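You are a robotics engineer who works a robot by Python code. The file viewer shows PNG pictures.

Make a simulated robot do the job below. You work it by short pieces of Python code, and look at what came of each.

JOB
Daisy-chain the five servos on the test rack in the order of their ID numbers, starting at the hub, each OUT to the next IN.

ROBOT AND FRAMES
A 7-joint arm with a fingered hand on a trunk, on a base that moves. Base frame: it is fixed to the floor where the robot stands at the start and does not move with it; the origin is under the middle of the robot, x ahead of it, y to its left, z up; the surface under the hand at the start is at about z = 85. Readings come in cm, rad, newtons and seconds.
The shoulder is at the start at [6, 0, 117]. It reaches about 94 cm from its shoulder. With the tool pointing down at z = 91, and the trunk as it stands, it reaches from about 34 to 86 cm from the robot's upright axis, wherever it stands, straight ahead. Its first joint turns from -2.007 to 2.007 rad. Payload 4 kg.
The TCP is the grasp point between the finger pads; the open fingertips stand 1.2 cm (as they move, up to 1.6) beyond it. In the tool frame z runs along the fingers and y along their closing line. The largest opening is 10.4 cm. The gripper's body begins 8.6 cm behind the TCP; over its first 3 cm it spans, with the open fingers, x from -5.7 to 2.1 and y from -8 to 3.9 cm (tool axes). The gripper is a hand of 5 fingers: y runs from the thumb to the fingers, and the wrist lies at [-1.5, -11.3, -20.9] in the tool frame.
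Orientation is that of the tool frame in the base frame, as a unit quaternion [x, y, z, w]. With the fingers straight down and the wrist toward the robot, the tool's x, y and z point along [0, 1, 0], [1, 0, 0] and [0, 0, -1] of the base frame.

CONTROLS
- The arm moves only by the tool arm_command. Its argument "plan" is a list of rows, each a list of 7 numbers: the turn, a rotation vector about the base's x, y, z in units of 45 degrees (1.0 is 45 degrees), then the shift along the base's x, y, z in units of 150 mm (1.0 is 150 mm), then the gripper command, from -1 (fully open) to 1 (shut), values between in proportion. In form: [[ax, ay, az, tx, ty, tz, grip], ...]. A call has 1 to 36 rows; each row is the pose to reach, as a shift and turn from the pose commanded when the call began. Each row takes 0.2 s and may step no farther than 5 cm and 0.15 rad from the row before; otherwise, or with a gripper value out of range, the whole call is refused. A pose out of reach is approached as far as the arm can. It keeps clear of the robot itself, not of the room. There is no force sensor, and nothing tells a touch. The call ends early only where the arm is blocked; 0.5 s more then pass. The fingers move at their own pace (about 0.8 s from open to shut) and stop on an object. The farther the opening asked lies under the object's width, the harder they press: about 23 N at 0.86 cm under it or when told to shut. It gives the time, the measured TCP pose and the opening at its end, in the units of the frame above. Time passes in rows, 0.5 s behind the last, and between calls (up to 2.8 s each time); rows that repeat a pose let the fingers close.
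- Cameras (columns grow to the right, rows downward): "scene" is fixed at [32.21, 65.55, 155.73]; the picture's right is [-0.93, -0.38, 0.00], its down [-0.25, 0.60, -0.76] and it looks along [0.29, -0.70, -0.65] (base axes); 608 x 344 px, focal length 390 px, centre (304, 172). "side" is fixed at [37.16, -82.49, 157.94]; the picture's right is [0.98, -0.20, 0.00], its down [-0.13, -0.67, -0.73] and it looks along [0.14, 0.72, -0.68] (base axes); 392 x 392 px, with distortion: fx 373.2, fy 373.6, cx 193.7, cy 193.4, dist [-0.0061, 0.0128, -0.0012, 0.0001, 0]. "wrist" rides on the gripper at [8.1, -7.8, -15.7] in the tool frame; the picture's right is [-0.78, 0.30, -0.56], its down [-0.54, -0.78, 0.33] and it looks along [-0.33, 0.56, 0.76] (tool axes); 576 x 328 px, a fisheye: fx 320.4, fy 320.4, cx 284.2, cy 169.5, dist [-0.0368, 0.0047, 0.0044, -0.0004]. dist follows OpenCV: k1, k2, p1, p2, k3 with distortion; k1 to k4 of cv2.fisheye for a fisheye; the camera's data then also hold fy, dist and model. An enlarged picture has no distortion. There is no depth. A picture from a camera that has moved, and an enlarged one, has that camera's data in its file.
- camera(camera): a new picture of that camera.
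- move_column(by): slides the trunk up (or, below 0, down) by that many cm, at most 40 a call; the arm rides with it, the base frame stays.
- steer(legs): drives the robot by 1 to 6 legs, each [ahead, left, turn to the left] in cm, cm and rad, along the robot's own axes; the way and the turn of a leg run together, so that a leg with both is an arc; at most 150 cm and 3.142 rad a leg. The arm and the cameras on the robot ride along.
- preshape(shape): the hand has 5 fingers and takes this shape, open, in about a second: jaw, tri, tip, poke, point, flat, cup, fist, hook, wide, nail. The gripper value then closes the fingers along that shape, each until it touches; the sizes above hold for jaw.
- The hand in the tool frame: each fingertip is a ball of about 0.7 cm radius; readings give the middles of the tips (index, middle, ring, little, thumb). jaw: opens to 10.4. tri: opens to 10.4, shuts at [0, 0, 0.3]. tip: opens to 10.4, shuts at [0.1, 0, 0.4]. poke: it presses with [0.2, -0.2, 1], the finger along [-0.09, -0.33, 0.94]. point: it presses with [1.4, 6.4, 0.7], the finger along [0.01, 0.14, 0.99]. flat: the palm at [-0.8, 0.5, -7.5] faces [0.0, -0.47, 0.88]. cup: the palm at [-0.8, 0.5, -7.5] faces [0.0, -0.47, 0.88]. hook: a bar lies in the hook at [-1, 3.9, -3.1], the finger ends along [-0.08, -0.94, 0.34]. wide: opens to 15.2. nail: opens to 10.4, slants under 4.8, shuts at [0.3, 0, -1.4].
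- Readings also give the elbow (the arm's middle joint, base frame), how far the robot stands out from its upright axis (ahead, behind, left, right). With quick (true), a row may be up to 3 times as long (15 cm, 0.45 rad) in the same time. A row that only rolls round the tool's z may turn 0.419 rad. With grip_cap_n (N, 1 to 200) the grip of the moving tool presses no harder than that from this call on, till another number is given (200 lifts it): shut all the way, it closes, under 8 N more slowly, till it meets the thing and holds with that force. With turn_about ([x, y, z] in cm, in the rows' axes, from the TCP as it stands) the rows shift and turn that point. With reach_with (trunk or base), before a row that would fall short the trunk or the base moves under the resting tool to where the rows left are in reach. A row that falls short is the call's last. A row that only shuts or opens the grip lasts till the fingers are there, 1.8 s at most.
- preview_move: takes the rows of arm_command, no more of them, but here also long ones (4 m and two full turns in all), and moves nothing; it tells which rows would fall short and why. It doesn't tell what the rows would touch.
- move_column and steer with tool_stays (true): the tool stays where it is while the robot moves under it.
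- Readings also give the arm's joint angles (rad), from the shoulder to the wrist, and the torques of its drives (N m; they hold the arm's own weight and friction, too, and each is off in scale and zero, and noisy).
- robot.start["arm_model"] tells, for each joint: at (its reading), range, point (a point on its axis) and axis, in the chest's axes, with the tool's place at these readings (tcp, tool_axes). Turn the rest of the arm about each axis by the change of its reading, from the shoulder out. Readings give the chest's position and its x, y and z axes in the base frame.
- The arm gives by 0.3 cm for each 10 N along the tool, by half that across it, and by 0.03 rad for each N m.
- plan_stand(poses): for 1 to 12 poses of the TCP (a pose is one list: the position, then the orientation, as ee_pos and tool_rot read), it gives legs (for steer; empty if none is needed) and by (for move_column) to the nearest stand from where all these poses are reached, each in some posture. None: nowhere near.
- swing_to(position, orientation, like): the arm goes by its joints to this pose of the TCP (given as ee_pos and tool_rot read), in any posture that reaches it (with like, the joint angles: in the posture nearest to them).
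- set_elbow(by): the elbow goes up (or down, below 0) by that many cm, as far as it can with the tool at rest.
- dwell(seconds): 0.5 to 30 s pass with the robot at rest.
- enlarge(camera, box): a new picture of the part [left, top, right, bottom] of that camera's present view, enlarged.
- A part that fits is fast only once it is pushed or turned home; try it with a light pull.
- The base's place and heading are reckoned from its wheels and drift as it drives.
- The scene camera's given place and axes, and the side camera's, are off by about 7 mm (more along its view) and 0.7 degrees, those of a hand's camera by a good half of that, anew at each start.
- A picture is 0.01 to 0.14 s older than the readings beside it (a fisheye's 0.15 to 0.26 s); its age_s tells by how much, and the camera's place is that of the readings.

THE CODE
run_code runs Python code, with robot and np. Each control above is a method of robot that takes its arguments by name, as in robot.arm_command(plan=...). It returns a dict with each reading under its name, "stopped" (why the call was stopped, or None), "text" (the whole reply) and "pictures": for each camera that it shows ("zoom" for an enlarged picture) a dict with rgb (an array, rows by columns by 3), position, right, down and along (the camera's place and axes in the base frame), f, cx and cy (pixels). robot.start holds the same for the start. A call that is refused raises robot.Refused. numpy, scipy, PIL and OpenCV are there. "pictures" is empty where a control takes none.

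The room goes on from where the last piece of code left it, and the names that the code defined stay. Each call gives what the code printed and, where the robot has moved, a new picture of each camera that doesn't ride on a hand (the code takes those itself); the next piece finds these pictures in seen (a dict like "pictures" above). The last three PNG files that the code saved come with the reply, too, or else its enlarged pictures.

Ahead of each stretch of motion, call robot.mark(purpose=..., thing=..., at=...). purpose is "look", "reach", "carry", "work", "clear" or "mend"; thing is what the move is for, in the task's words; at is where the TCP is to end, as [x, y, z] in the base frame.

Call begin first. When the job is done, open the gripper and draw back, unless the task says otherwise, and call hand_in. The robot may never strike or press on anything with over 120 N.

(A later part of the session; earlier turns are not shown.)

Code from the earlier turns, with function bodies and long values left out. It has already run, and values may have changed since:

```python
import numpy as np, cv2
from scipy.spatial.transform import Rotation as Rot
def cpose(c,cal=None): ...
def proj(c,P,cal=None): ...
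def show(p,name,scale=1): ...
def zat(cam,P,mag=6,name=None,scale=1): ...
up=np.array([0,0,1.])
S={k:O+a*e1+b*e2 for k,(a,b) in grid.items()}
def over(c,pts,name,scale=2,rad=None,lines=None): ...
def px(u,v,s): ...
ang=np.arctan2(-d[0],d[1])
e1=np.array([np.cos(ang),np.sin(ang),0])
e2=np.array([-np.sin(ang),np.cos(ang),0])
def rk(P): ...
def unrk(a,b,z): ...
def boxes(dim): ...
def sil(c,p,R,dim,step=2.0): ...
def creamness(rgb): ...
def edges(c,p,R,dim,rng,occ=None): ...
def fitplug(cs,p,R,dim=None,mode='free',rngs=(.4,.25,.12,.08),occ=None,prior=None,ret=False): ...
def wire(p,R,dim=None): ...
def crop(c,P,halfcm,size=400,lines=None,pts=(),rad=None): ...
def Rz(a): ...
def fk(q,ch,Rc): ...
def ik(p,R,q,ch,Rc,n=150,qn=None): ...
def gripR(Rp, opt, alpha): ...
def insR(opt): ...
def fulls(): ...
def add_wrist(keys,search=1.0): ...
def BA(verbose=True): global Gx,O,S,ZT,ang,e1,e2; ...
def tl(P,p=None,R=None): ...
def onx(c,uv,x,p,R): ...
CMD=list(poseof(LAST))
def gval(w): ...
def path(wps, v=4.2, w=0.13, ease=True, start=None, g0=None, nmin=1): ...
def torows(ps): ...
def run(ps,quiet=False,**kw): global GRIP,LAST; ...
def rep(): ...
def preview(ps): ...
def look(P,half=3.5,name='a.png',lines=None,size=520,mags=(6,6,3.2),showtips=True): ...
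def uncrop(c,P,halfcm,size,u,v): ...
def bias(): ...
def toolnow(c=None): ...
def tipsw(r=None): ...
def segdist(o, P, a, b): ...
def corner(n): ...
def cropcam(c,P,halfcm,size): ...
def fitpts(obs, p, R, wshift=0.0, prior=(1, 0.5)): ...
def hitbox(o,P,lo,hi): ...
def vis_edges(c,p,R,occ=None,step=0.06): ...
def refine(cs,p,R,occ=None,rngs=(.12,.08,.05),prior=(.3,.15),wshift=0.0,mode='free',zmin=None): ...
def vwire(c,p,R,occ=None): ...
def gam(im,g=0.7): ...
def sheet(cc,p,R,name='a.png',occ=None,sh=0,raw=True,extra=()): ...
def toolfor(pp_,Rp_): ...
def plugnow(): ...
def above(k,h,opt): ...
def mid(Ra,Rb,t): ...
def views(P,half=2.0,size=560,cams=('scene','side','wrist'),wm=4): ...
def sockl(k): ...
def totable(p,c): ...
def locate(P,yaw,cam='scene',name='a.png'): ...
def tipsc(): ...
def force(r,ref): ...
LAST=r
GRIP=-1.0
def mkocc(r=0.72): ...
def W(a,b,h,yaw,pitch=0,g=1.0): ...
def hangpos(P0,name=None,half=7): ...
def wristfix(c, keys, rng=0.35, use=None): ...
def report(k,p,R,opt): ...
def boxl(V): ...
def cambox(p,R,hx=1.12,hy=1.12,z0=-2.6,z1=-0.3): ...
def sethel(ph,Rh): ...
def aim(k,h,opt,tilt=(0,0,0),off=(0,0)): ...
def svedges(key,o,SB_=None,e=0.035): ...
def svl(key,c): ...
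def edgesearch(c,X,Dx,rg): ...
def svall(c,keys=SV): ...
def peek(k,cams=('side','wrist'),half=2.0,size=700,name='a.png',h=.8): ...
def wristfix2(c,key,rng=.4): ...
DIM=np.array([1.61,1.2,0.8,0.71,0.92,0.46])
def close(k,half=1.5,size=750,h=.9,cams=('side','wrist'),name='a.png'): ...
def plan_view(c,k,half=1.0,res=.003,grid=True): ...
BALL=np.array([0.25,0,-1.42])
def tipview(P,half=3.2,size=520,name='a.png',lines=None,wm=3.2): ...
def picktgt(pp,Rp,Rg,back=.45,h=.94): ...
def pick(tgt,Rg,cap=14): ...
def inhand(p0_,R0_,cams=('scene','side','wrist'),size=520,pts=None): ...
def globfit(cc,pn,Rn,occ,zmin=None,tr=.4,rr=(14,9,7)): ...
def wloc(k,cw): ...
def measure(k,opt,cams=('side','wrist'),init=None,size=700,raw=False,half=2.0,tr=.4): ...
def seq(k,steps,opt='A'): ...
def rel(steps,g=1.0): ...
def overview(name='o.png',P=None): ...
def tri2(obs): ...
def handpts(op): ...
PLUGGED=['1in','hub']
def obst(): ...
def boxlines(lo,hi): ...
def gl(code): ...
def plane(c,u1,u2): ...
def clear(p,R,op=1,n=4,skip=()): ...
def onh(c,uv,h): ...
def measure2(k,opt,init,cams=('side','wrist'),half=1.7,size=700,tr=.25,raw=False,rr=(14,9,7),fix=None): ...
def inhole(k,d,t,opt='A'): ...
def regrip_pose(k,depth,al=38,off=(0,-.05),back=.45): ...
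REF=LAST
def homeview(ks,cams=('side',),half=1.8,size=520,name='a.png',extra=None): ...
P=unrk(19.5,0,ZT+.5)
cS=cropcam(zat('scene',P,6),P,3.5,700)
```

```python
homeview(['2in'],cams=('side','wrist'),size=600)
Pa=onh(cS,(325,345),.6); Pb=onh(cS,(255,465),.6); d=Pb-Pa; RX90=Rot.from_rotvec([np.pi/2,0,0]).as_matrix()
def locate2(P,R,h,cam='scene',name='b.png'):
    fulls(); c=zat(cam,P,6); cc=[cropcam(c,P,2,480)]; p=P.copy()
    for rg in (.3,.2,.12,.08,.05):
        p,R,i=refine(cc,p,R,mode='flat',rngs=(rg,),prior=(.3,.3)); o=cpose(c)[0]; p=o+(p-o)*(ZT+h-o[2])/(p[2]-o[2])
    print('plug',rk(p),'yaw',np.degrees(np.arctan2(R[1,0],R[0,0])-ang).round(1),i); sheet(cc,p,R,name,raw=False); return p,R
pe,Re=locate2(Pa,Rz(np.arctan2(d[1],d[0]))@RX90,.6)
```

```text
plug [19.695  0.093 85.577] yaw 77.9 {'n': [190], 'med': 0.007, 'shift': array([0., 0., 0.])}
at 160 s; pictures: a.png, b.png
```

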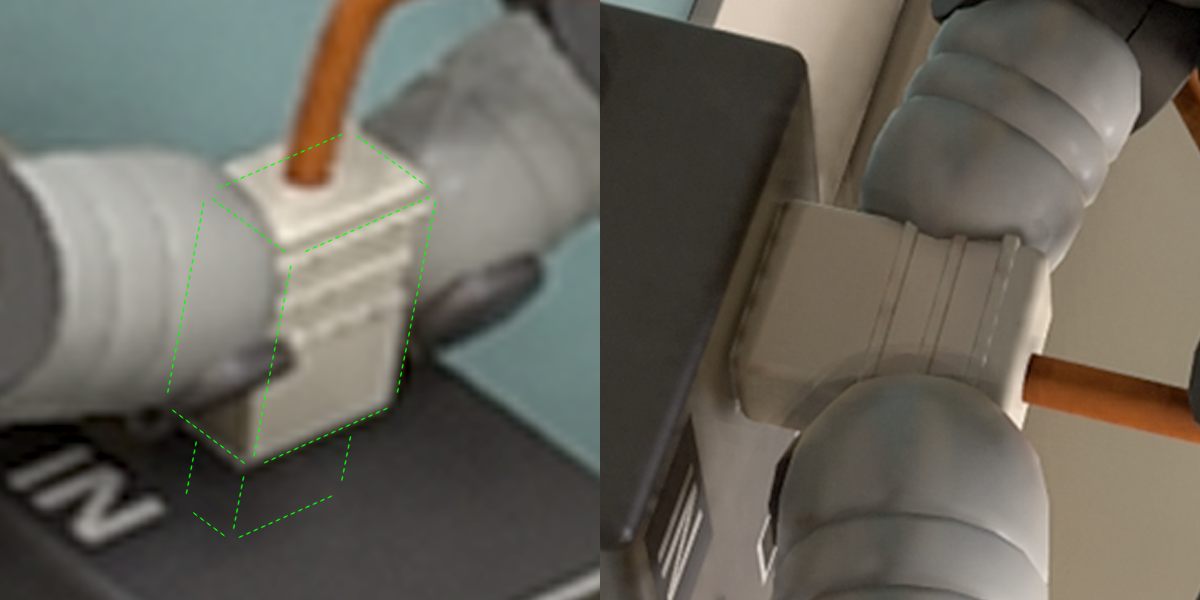

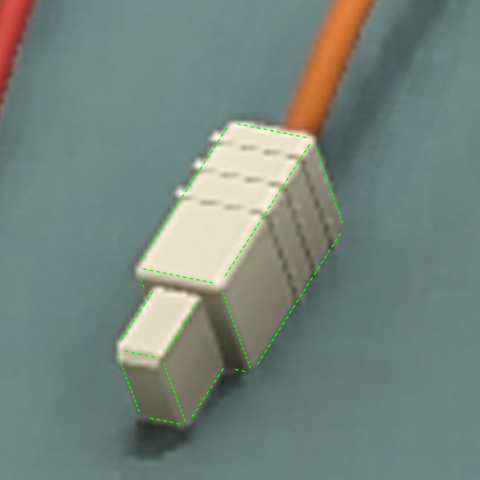

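```python
PLUGGED.append('2in')
p0_,R0_=CMD[0].copy(),CMD[1].copy(); g2=gval(2.6)
robot.mark(purpose='clear',thing='plug in ID2 IN',at=[float(x) for x in p0_+2.5*e2+2.5*up])
run([(p0_-.1*up,R0_,g2),(p0_+.7*e2+.6*up,R0_,g2)],quiet=True)
Rf=Re@RX90.T; Rg=gripR(Rf,'A',30); yh=Rg[:,1]; base=pe*[1,1,0]+up*ZT-.12*Rf[:,0]
T_=lambda y,h:(base+y*yh+h*up-Rg@BALL,Rg,g2)
robot.mark(purpose='reach',thing='loose plug of the orange cable: tip it flat',at=[float(x) for x in T_(-1.7,1.5)[0]])
ps=path([(p0_+2.6*e2+3*up,mid(R0_,Rg,.1),g2),(unrk(14,-9,ZT+10.5),mid(R0_,Rg,.6),g2),T_(-.6,3.8),T_(-.55,1.9)],v=3.6,w=.135)
ps+=[T_(-.6,1.2),T_(-.95,1.17),T_(-1.3,1.3),T_(-1.7,1.5)]
print(min(clear(p_,R_,1)[0] for p_,R_,_ in ps))
run(ps)
```

```text
(0.3, 'table', 'nails')
t 164.9 tcp [18.146  0.783 85.3  ] err [ 0.035 -0.032  0.178] rot [-0.15 -0.09  0.1 ] w 2.62 tips [0.23, 2.07, -1.39] [0.34, -2.11, -1.5] 
 q [0.185, 1.157, 0.213, 1.395, 2.094, 0.225, -1.822] tau [0.13, -27.43, 3.0, -3.64, -0.04, 0.6, 0.08] elbow [-16. -12. 131.]
["joints allow a turn about the tool's z of: [2.094, -1.745]"]
at 165 s; pictures: scene, side
```

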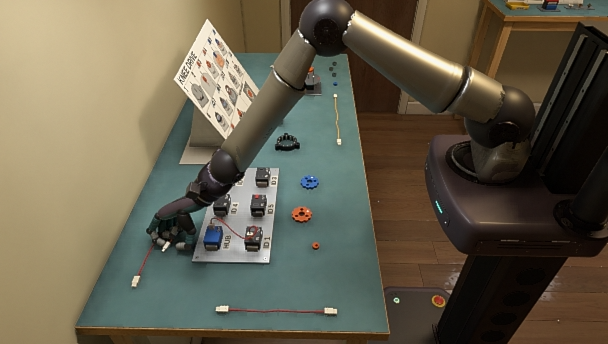

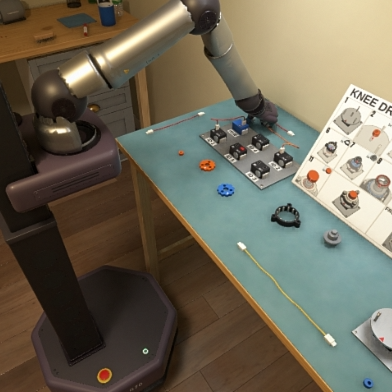

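```python
overview()
cc=views(pe-yh,3,650,cams=('scene','wrist'),wm=3); show(np.hstack([gam(c['rgb']) for c in cc]),'a.png')
```

```text
at 165 s; pictures: o.png, a.png
```

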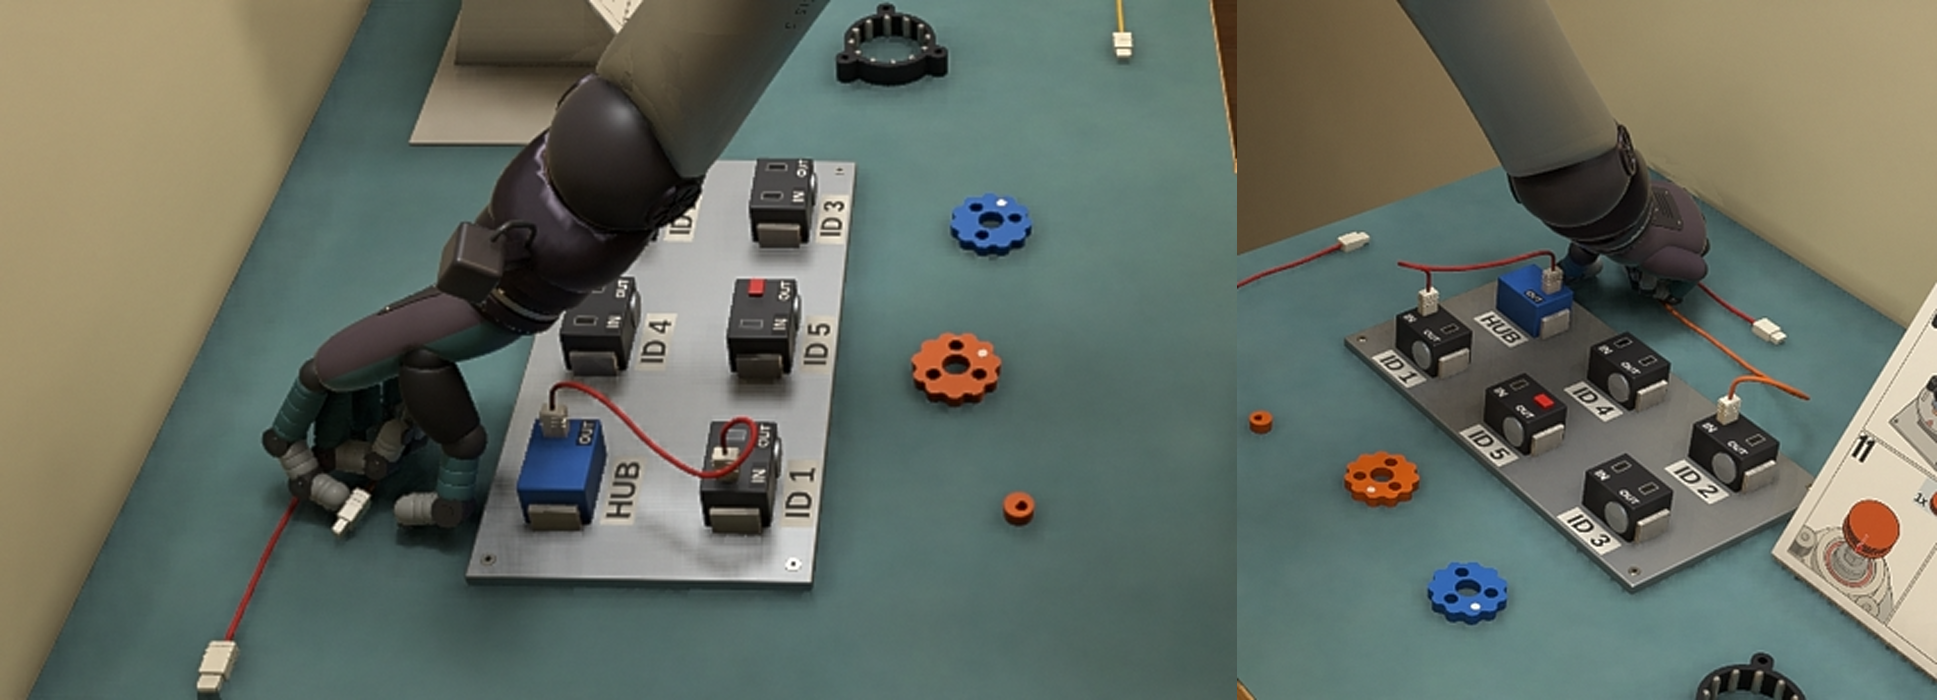

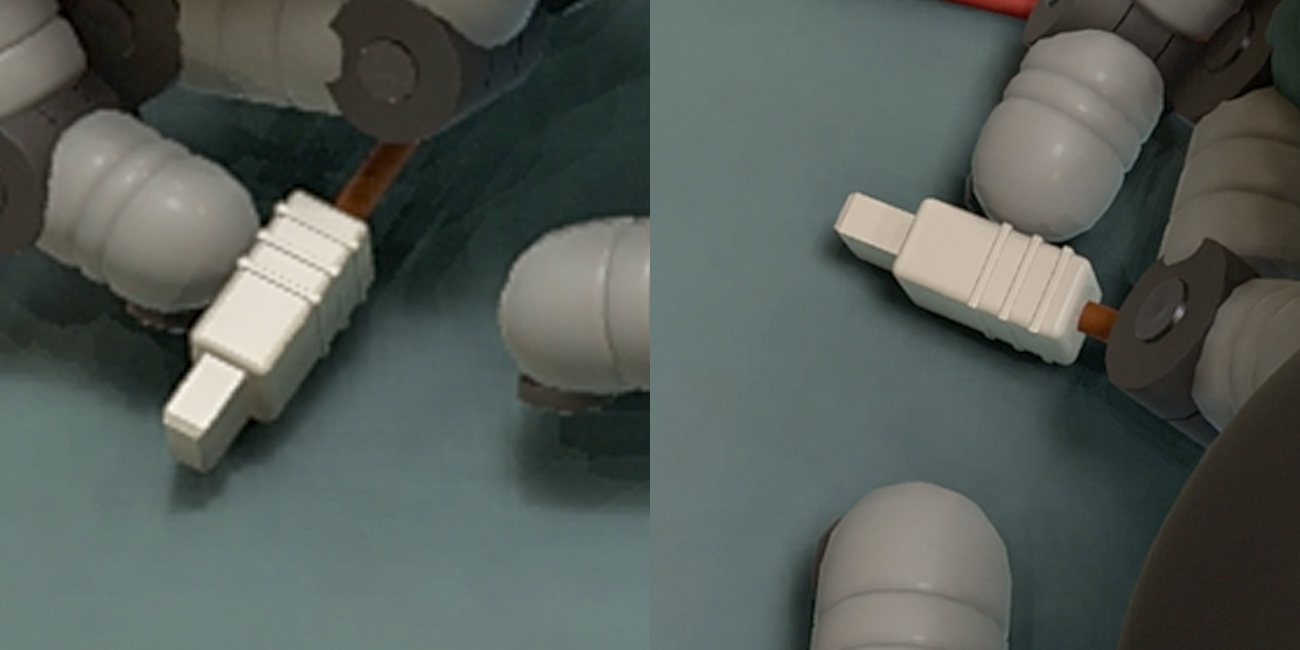

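```python
def fitfree(P,R,cams=('scene','wrist'),tr=.4,rr=(15,20,15),size=600,half=2.0,name='a.png'):
    cc=views(P,half,size,cams=cams,wm=4.2); occ=mkocc(.78); out=[]
    for c in cc:
        p_,R_,fv=globfit([c],P,R,occ,None,tr,rr); p_,R_,i=refine([c],p_,R_,occ,rngs=(.06,.04)); out.append((p_,R_))
        print(c['name'],rk(p_),'rel rot',np.degrees(Rot.from_matrix(R.T@R_).as_rotvec()).round(1),round(fv,2))
    show(np.hstack([over(dict(c,rgb=gam(c['rgb'])),(),None,1,None,vwire(c,*o,occ)) for c,o in zip(cc,out)]),name); return out,cc
out,cc=fitfree(pe-.35*yh+.08*up,Re@Rot.from_rotvec([np.radians(-15),0,0]).as_matrix())
print(rk(tipsc()[[0,4]]))
```

```text
scene [18.578  1.114 86.855] rel rot [-1.6 -6.3 -9.5] -0.46
wrist [19.004  0.181 85.93 ] rel rot [-1.9 -5.8 -6.1] -0.45
[[20.031 -0.104 86.441]
 [15.952  0.813 86.591]]
at 165 s; pictures: a.png
```

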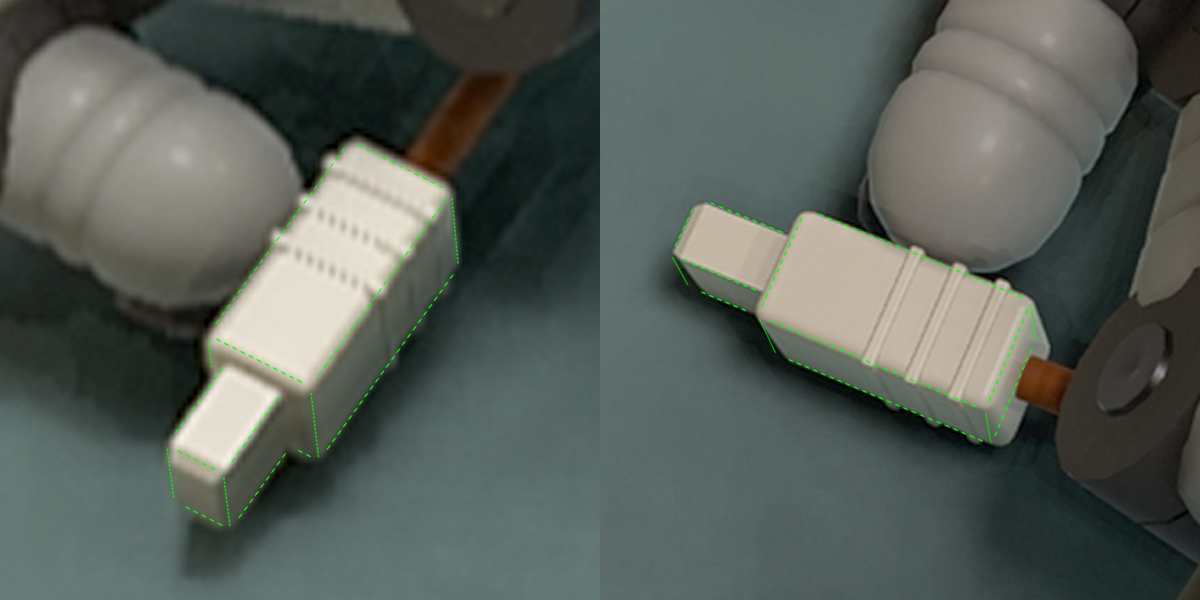

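```python
g2=gval(2.15)
run([(*T_(-1.95,1.42)[:2],gval(2.4)),(*T_(-2.25,1.38)[:2],g2)])
```

```text
t 166.0 tcp [17.581  0.768 85.2  ] err [ 0.008 -0.163  0.198] rot [-0.15 -0.09  0.1 ] w 2.17 tips [0.36, 1.6, -1.53] [0.24, -1.84, -1.52] 
 q [0.169, 1.148, 0.187, 1.414, 2.129, 0.246, -1.838] tau [-0.12, -25.54, 2.17, -3.41, -0.08, 0.46, 0.01] elbow [-16. -11. 132.]
["joints allow a turn about the tool's z of: [2.094, -1.92]"]
at 166 s; pictures: scene, side
```

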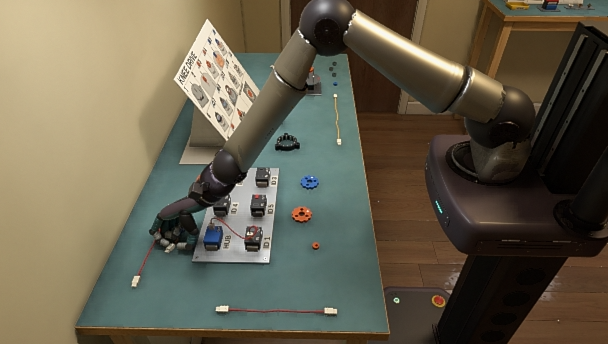

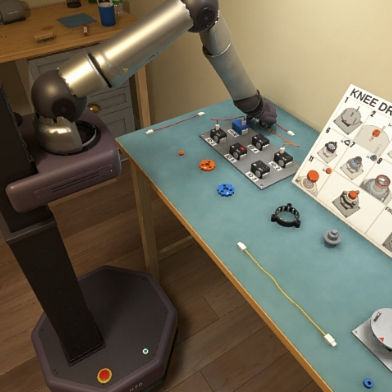

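```python
cc=views(pe-1.6*yh,3,650,cams=('scene','wrist'),wm=3); show(np.hstack([gam(c['rgb']) for c in cc]),'a.png')
```

```text
at 167 s; pictures: a.png
```

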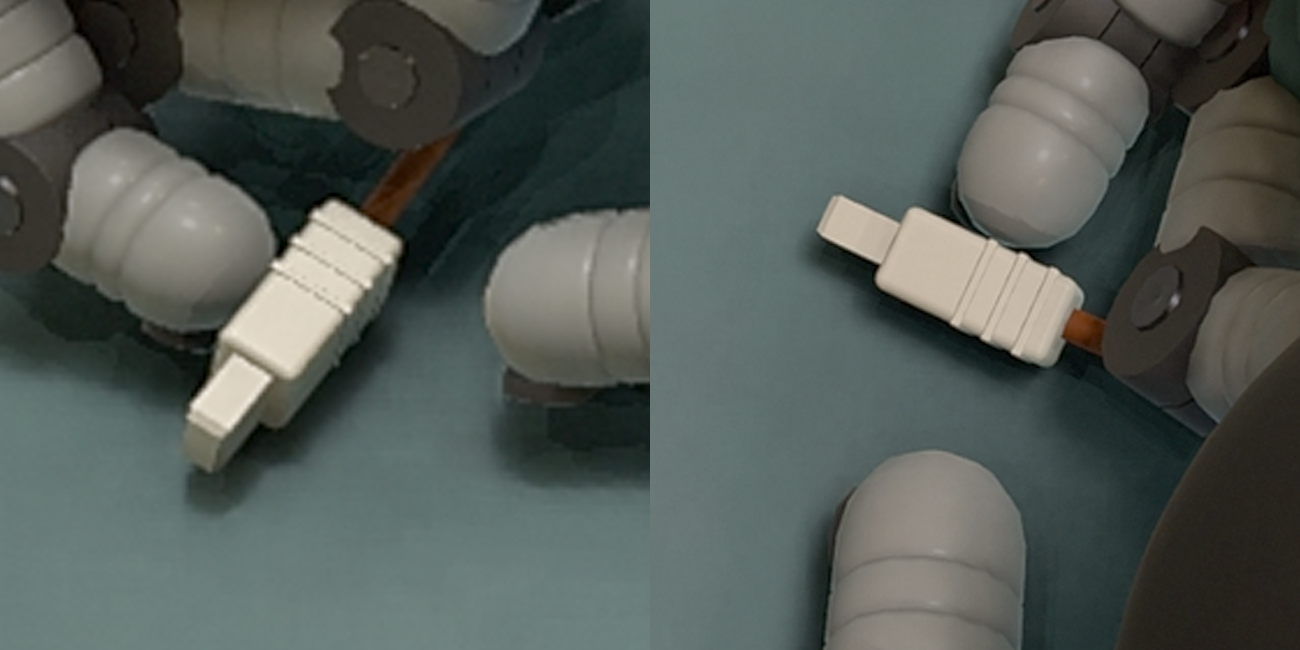

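```python
ps=[(*T_(-2.45,1.7)[:2],g2),(*T_(-2.8,1.8)[:2],g2),(*T_(-3.1,1.7)[:2],g2)]
print(clear(*ps[-1][:2],1)); run(ps)
```

```text
[(0.58, 'HUB', 'thumb'), (0.72, 'plate', 'thumb'), (0.83, 'table', 'nails'), (1.07, 'phub', 'thumb')]
t 168.0 tcp [16.822  1.023 85.41 ] err [ 0.08  -0.086  0.088] rot [-0.15 -0.09  0.1 ] w 2.19 tips [0.21, 1.78, -1.27] [0.1, -1.88, -1.53] 
 q [0.145, 1.124, 0.154, 1.454, 2.176, 0.272, -1.859] tau [-0.53, -26.52, 1.88, -3.8, 0.2, 0.74, -0.02] elbow [-16. -11. 132.]
["joints allow a turn about the tool's z of: [2.269, -1.92]"]
at 168 s; pictures: scene, side
```

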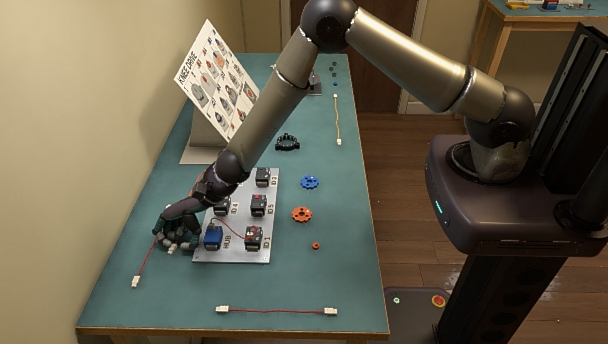

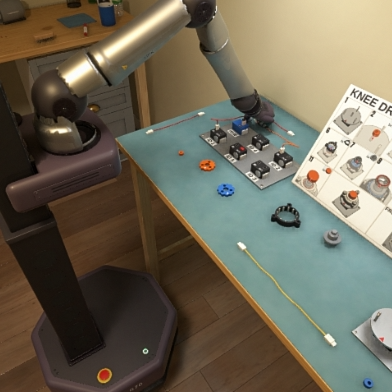

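```python
cc=views(pe-2.2*yh,3,650,cams=('scene','wrist'),wm=3); show(np.hstack([gam(c['rgb']) for c in cc]),'a.png')
```

```text
at 168 s; pictures: a.png
```

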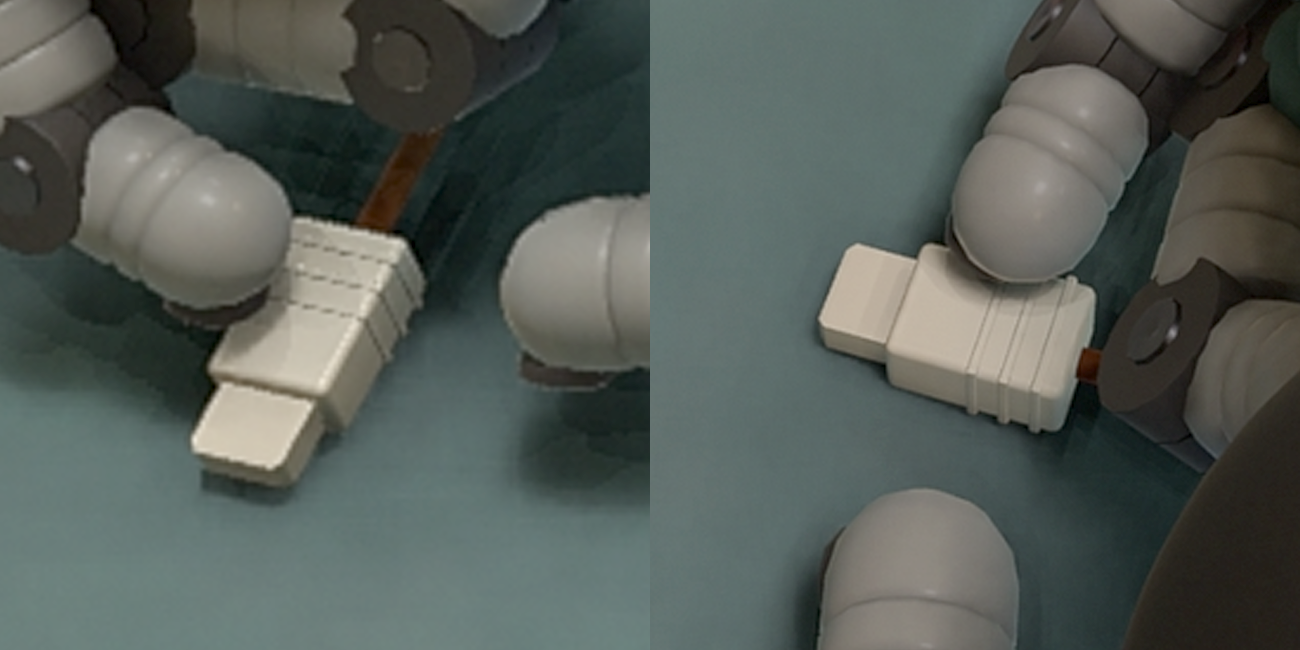

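```python
Pa=onh(cc[0],(315,325),.4); Pb=onh(cc[0],(255,440),.4); d=Pb-Pa
pp,Rp=locate2(Pa,Rz(np.arctan2(d[1],d[0])),.4,name='a.png')
Rg=gripR(Rp,'A',30); g,tgt=picktgt(pp,Rp,Rg,.5,.88); print(rk(tgt),rk(CMD[0]),clear(tgt,Rg,1),(tipsc()[[0,4]]-pp)@Rp)
out,cc=fitfree(pp,Rp,tr=.2,rr=(10,10,6),name='b.png')
```

```text
plug [17.681  0.35  85.377] yaw 79.4 {'n': [156], 'med': 0.008, 'shift': array([0., 0., 0.])}
[17.68   0.343 84.502] [16.742  1.11  85.322] [(0.01, 'table', 'nails'), (0.54, 'plate', 'thumb'), (1.12, 'HUB', 'thumb'), (1.58, 'phub', 'thumb')] [[ 0.074 -0.705  1.15 ]
 [-0.053  2.96   1.32 ]]
scene [17.093  1.475 86.785] rel rot [-1.6 11.6 -3.9] -0.48
wrist [17.318  0.43  85.86 ] rel rot [-3.1  7.1 -2.3] -0.43
at 168 s; pictures: a.png, b.png
```

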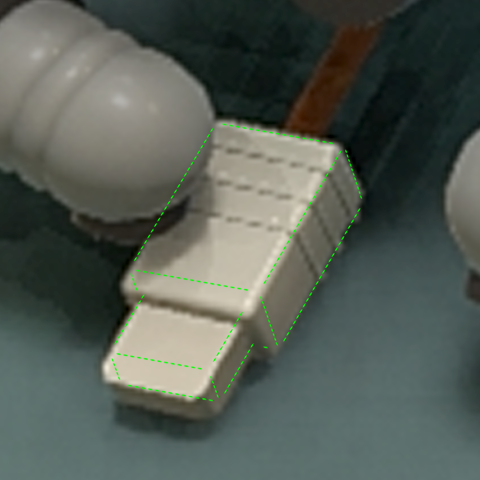

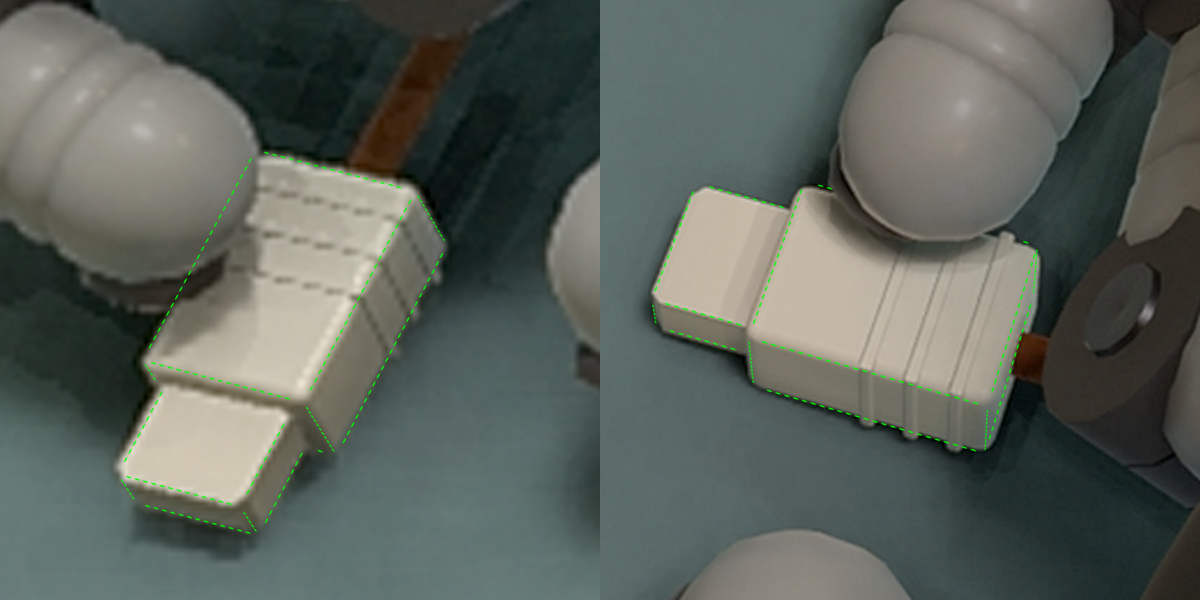

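```python
pp=unrk(17.6,.5,85.52); Rf=Rz(ang+np.radians(77)); Rp=Rf@Rot.from_rotvec([0,np.radians(9),0]).as_matrix()
Rg=gripR(Rf,'A',24); g,tgt=picktgt(pp,Rf,Rg,.5,.85)
robot.mark(purpose='reach',thing='loose plug of the orange cable',at=[float(x) for x in tgt])
run([(tgt+up*.95-.25*Rg[:,1],mid(CMD[1],Rg,.6),GRIP),(tgt+up*.55,Rg,GRIP),(tgt,Rg,GRIP)]); REF=LAST
```

```text
t 169.9 tcp [17.538  0.302 84.6  ] err [-0.028 -0.051  0.172] rot [-0.02  0.12 -0.01] w 2.17 tips [0.21, 1.78, -1.27] [0.21, -1.87, -1.55] 
 q [0.063, 1.127, 0.072, 1.417, 2.222, 0.202, -1.864] tau [-0.06, -26.33, 1.77, -3.88, -0.08, 0.55, 0.04] elbow [-16.  -8. 132.]
["joints allow a turn about the tool's z of: [2.094, -1.92]"]
at 170 s; pictures: scene, side
```

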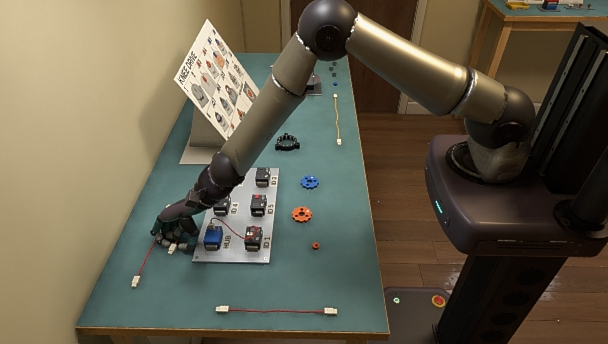

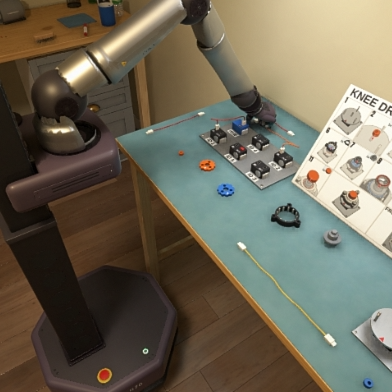

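```python
def tv(P,lines,cams=('scene','wrist'),half=2.6,size=700,name='a.png'):
    cc=views(P,half,size,cams=cams,wm=3.4); T=tipsc()[[0,4]]
    show(np.hstack([over(dict(c,rgb=gam(c['rgb'])),T,None,1,.72,lines) for c in cc]),name); return cc
cc=tv(pp+up*.2,wire(pp,Rp))
```

```text
at 170 s; pictures: a.png
```

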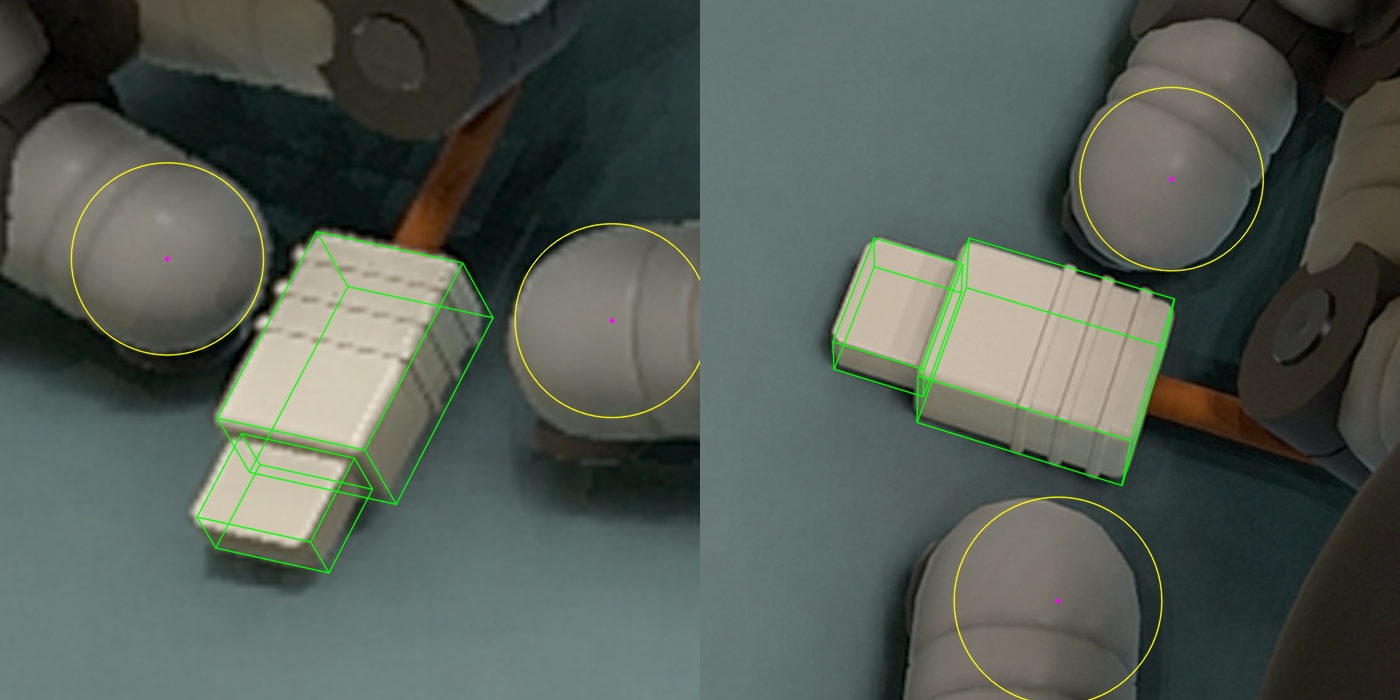

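```python
def cmask(rgb,col):
    hsv=cv2.cvtColor(rgb,cv2.COLOR_RGB2HSV).astype(float); h,s,v=hsv[...,0]*2,hsv[...,1]/255,hsv[...,2]/255
    if col=='red': return ((h<11)|(h>340))&(s>.45)&(v>.15)
    if col=='orange': return (h>=13)&(h<34)&(s>.6)&(v>.25)
    if col=='yellow': return (h>=40)&(h<62)&(s>.55)&(v>.3)
def carve(col,lo,hi,res=.14,mag=(3.2,3.6)):
    fulls(); P=unrk((lo[0]+hi[0])/2,(lo[1]+hi[1])/2,ZT+(lo[2]+hi[2])/2); cs=[zat('scene',P,mag[0]),zat('side',P,mag[1])]
    G=np.stack(np.meshgrid(*[np.arange(l,h_,res) for l,h_ in zip(lo,hi)],indexing='ij'),-1).reshape(-1,3); X=unrk(0,0,ZT)+G@np.array([e1,e2,up])
    for c in cs:
        m=cmask(c['rgb'],col); q=np.rint(proj(c,X)).astype(int); ok=(q[:,0]>=0)&(q[:,0]<m.shape[1])&(q[:,1]>=0)&(q[:,1]<m.shape[0]); ok[ok]=m[q[ok,1],q[ok,0]]; X,G=X[ok],G[ok]
    return G
def planplot(sets,name='p.png',lo=(-20,-45),hi=(32,20),s=16):
    im=np.full((int((hi[0]-lo[0])*s),int((hi[1]-lo[1])*s),3),235,np.uint8); f=lambda a,b:(int((hi[1]-b)*s),int((hi[0]-a)*s))
    for k,(l,h_) in obst().items():
        if k not in('table','wall'): cv2.rectangle(im,f(l[0],l[1]),f(h_[0],h_[1]),(120,120,120),1)
    for k in S: a,b,_=rk(S[k]); cv2.rectangle(im,f(a-.5,b-.26),f(a+.5,b+.26),(0,0,0),-1)
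    for G in sets:
        cols=cv2.applyColorMap(np.clip(G[:,2]*20,0,255).astype(np.uint8)[None],cv2.COLORMAP_JET)[0][:,::-1] if len(G) else []
        for g_,c_ in zip(G,cols): cv2.circle(im,f(g_[0],g_[1]),2,tuple(int(x) for x in c_),-1)
        for i in range(0,len(G),max(1,len(G)//12)): cv2.putText(im,'%.1f'%G[i,2],f(G[i,0],G[i,1]-.4),0,.4,(0,0,0),1)
    show(im,name)
G=carve('red',(-4,-6,3.5),(12,6,11),mag=(5,5)); planplot([G],lo=(-8,-14),hi=(16,10),s=34)
```

```text
at 170 s; pictures: p.png
```

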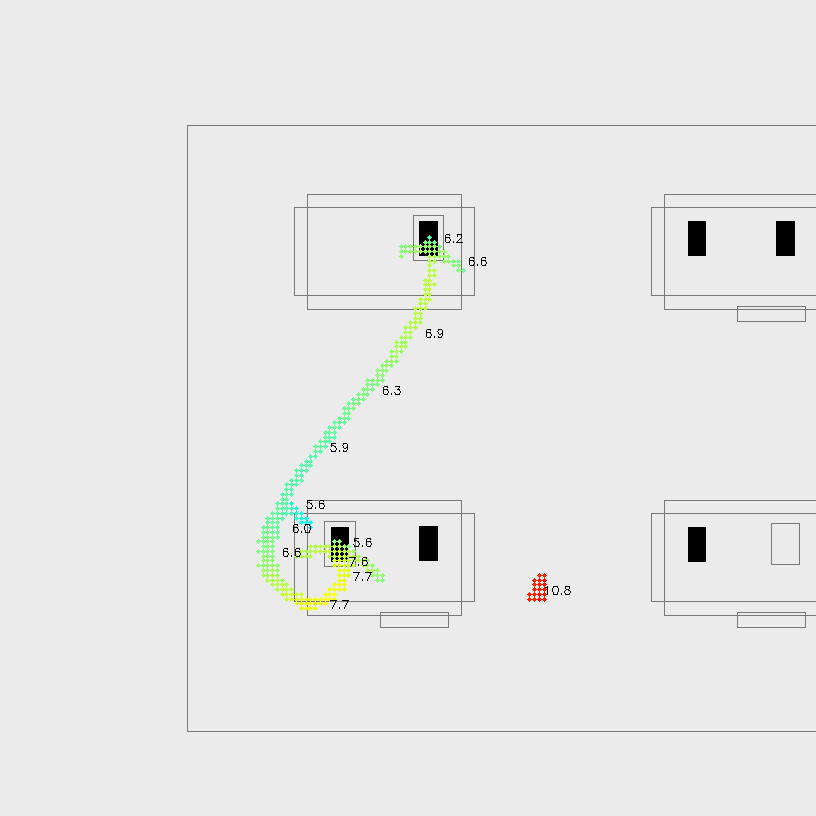

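```python
t2=CMD[0]-.06*Rf[:,0]-.17*up
run([(t2,Rg,GRIP),(t2,Rg,1.0),(t2+up*.3,Rg,1.0),(t2+up*1.0,Rg,1.0),(t2+up*1.9,Rg,1.0)],grip_cap_n=6)
P0=pp+up*1.6-.2*Rg[:,1]
```

```text
t 171.7 tcp [17.564  0.259 86.28 ] err [ 0.012 -0.035  0.122] rot [-0.04  0.14 -0.09] w 0.76 tips [0.27, 1.03, -1.34] [0.27, -1.3, -1.47] 
 q [0.099, 1.093, 0.126, 1.433, 2.201, 0.164, -1.878] tau [0.12, -26.43, 1.94, -4.15, -0.07, 0.56, 0.05] elbow [-16.  -9. 133.]
["joints allow a turn about the tool's z of: [2.094, -1.92]"]
at 172 s; pictures: scene, side
```

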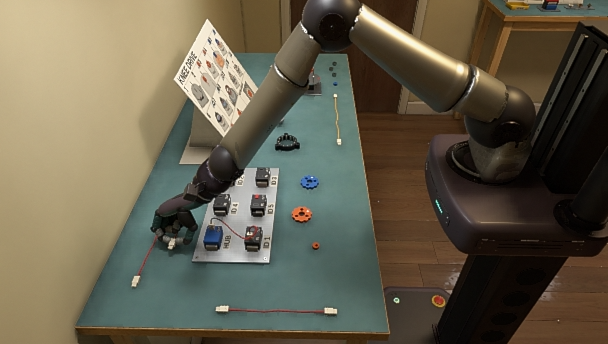

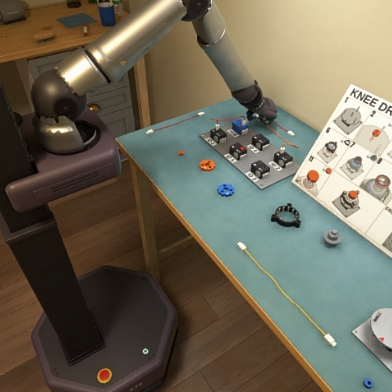

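```python
out,cc=fitfree(P0,Rp,tr=.3,rr=(12,12,9),size=700)
def inh2(P0,out,cc):
    # orientation from the hand camera, place along the scene ray at the expected height
    o=cpose(cc[0])[0]; p=out[0][0]; p=o+(p-o)*(P0[2]-o[2])/(p[2]-o[2]); R=out[1][1]
    print(rk(p),'in tool',(p-CMD[0])@CMD[1],'tips in plug',((tipsc()[[0,4]]-p)@R).round(2).tolist(),'alpha',np.degrees(np.arctan2(R[:,0]@CMD[1][:,2],R[:,0]@CMD[1][:,0])).round(1)); return p,R
ph,Rh=inh2(P0,out,cc)
```

```text
scene [16.903  1.195 88.25 ] rel rot [-0.9  4.3  2.3] -0.49
wrist [17.073  0.562 87.625] rel rot [-1.8  0.5  1.4] -0.47
[17.402  0.281 87.12 ] in tool [ 0.348 -0.143 -0.898] tips in plug [[-0.34, -1.17, 0.29], [-0.35, 1.15, 0.47]] alpha 33.5
at 172 s; pictures: a.png
```

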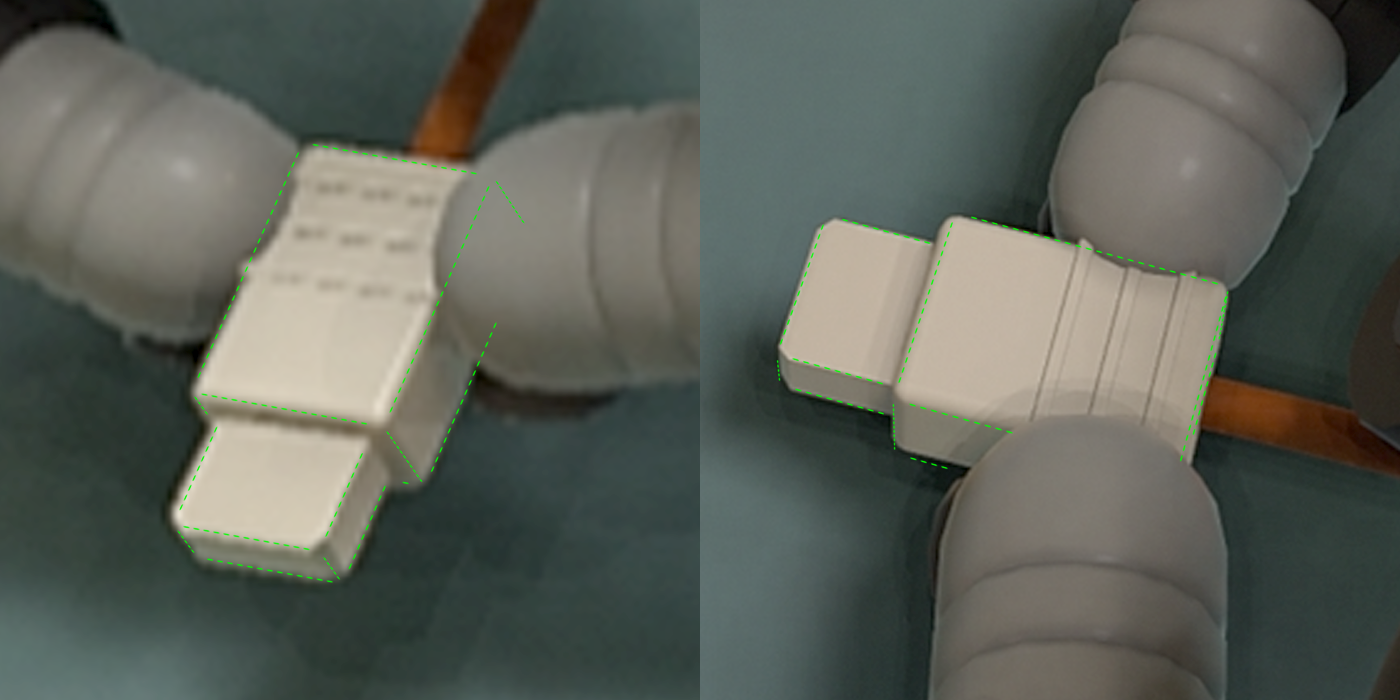

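```python
sethel(ph,Rh)
pA,RA=aim('1out',.7,'A',tilt=(4,4,0),off=(-.1,-.1))
ps=path([W(16.3,.8,8,79,16),W(10,0,13.5,84,38),W(2,-2,13,88,66),(pA+up*2.6-.2*e2,mid(W(0,0,0,88,66)[1],RA,.85),1.0),(pA,RA,1.0)],v=3.0,w=.11)
print(len(ps),min(clear(p_,R_,0)[0] for p_,R_,_ in ps),np.degrees(np.arccos(-RA[2,2]))); preview(ps)
robot.mark(purpose='carry',thing='orange cable plug to ID1 OUT',at=[float(x) for x in pA])
run(ps)
```

```text
15 (1.46, 'p1in', 'index') 52.68414159198659
every row is in reach
fingertips at the last pose, as now bent (base frame): [[66.7, 16.0, 91.2], [64.7, 17.9, 94.6], [64.7, 17.5, 96.3], [64.8, 17.3, 97.6], [64.5, 15.4, 91.4]]
t 175.2 tcp [ 0.006 -3.758 90.78 ] err [-0.102 -0.023  0.203] rot [-0.11 -0.12  0.25] w 0.76 tips [0.17, 1.0, -1.38] [0.28, -1.26, -1.5] 
 q [-0.524, 0.939, -0.08, 1.829, 1.588, -0.927, -1.618] tau [-0.7, -21.56, -1.35, -2.75, -0.56, -0.67, 0.1] elbow [-23.   8. 138.]
["joints allow a turn about the tool's z of: [5.585, -0.873]"]
at 175 s; pictures: scene, side
```

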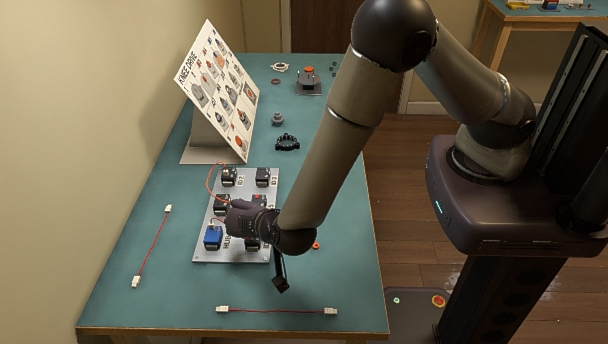

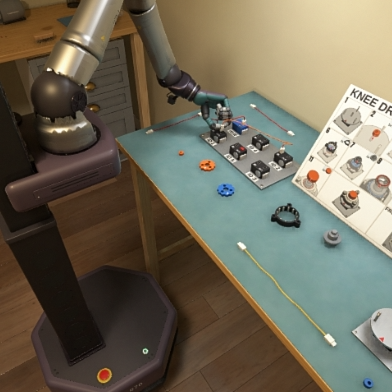

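```python
overview()
if LAST['gripper_width']>.15: ph,Rh,cc=measure('1out','A',raw=True)
```

```text
wrist shift [-0.068  0.073 -0.311] far [-0.03  0.   -0.07] score 0.73
wrist shift [-0.002 -0.012  0.023] score 0.2
nose tip a,b,h [-0.273  0.203  0.814] rot about a,b,z [ 6.   6.  -2.8]
{'n': [127, 110], 'med': 0.005, 'shift': array([0., 0., 0.])} -0.862
nose tip a,b,h [-0.273  0.201  0.809] rot about a,b,z [ 5.9  6.1 -3.3]
at 175 s; pictures: o.png, a.png
```

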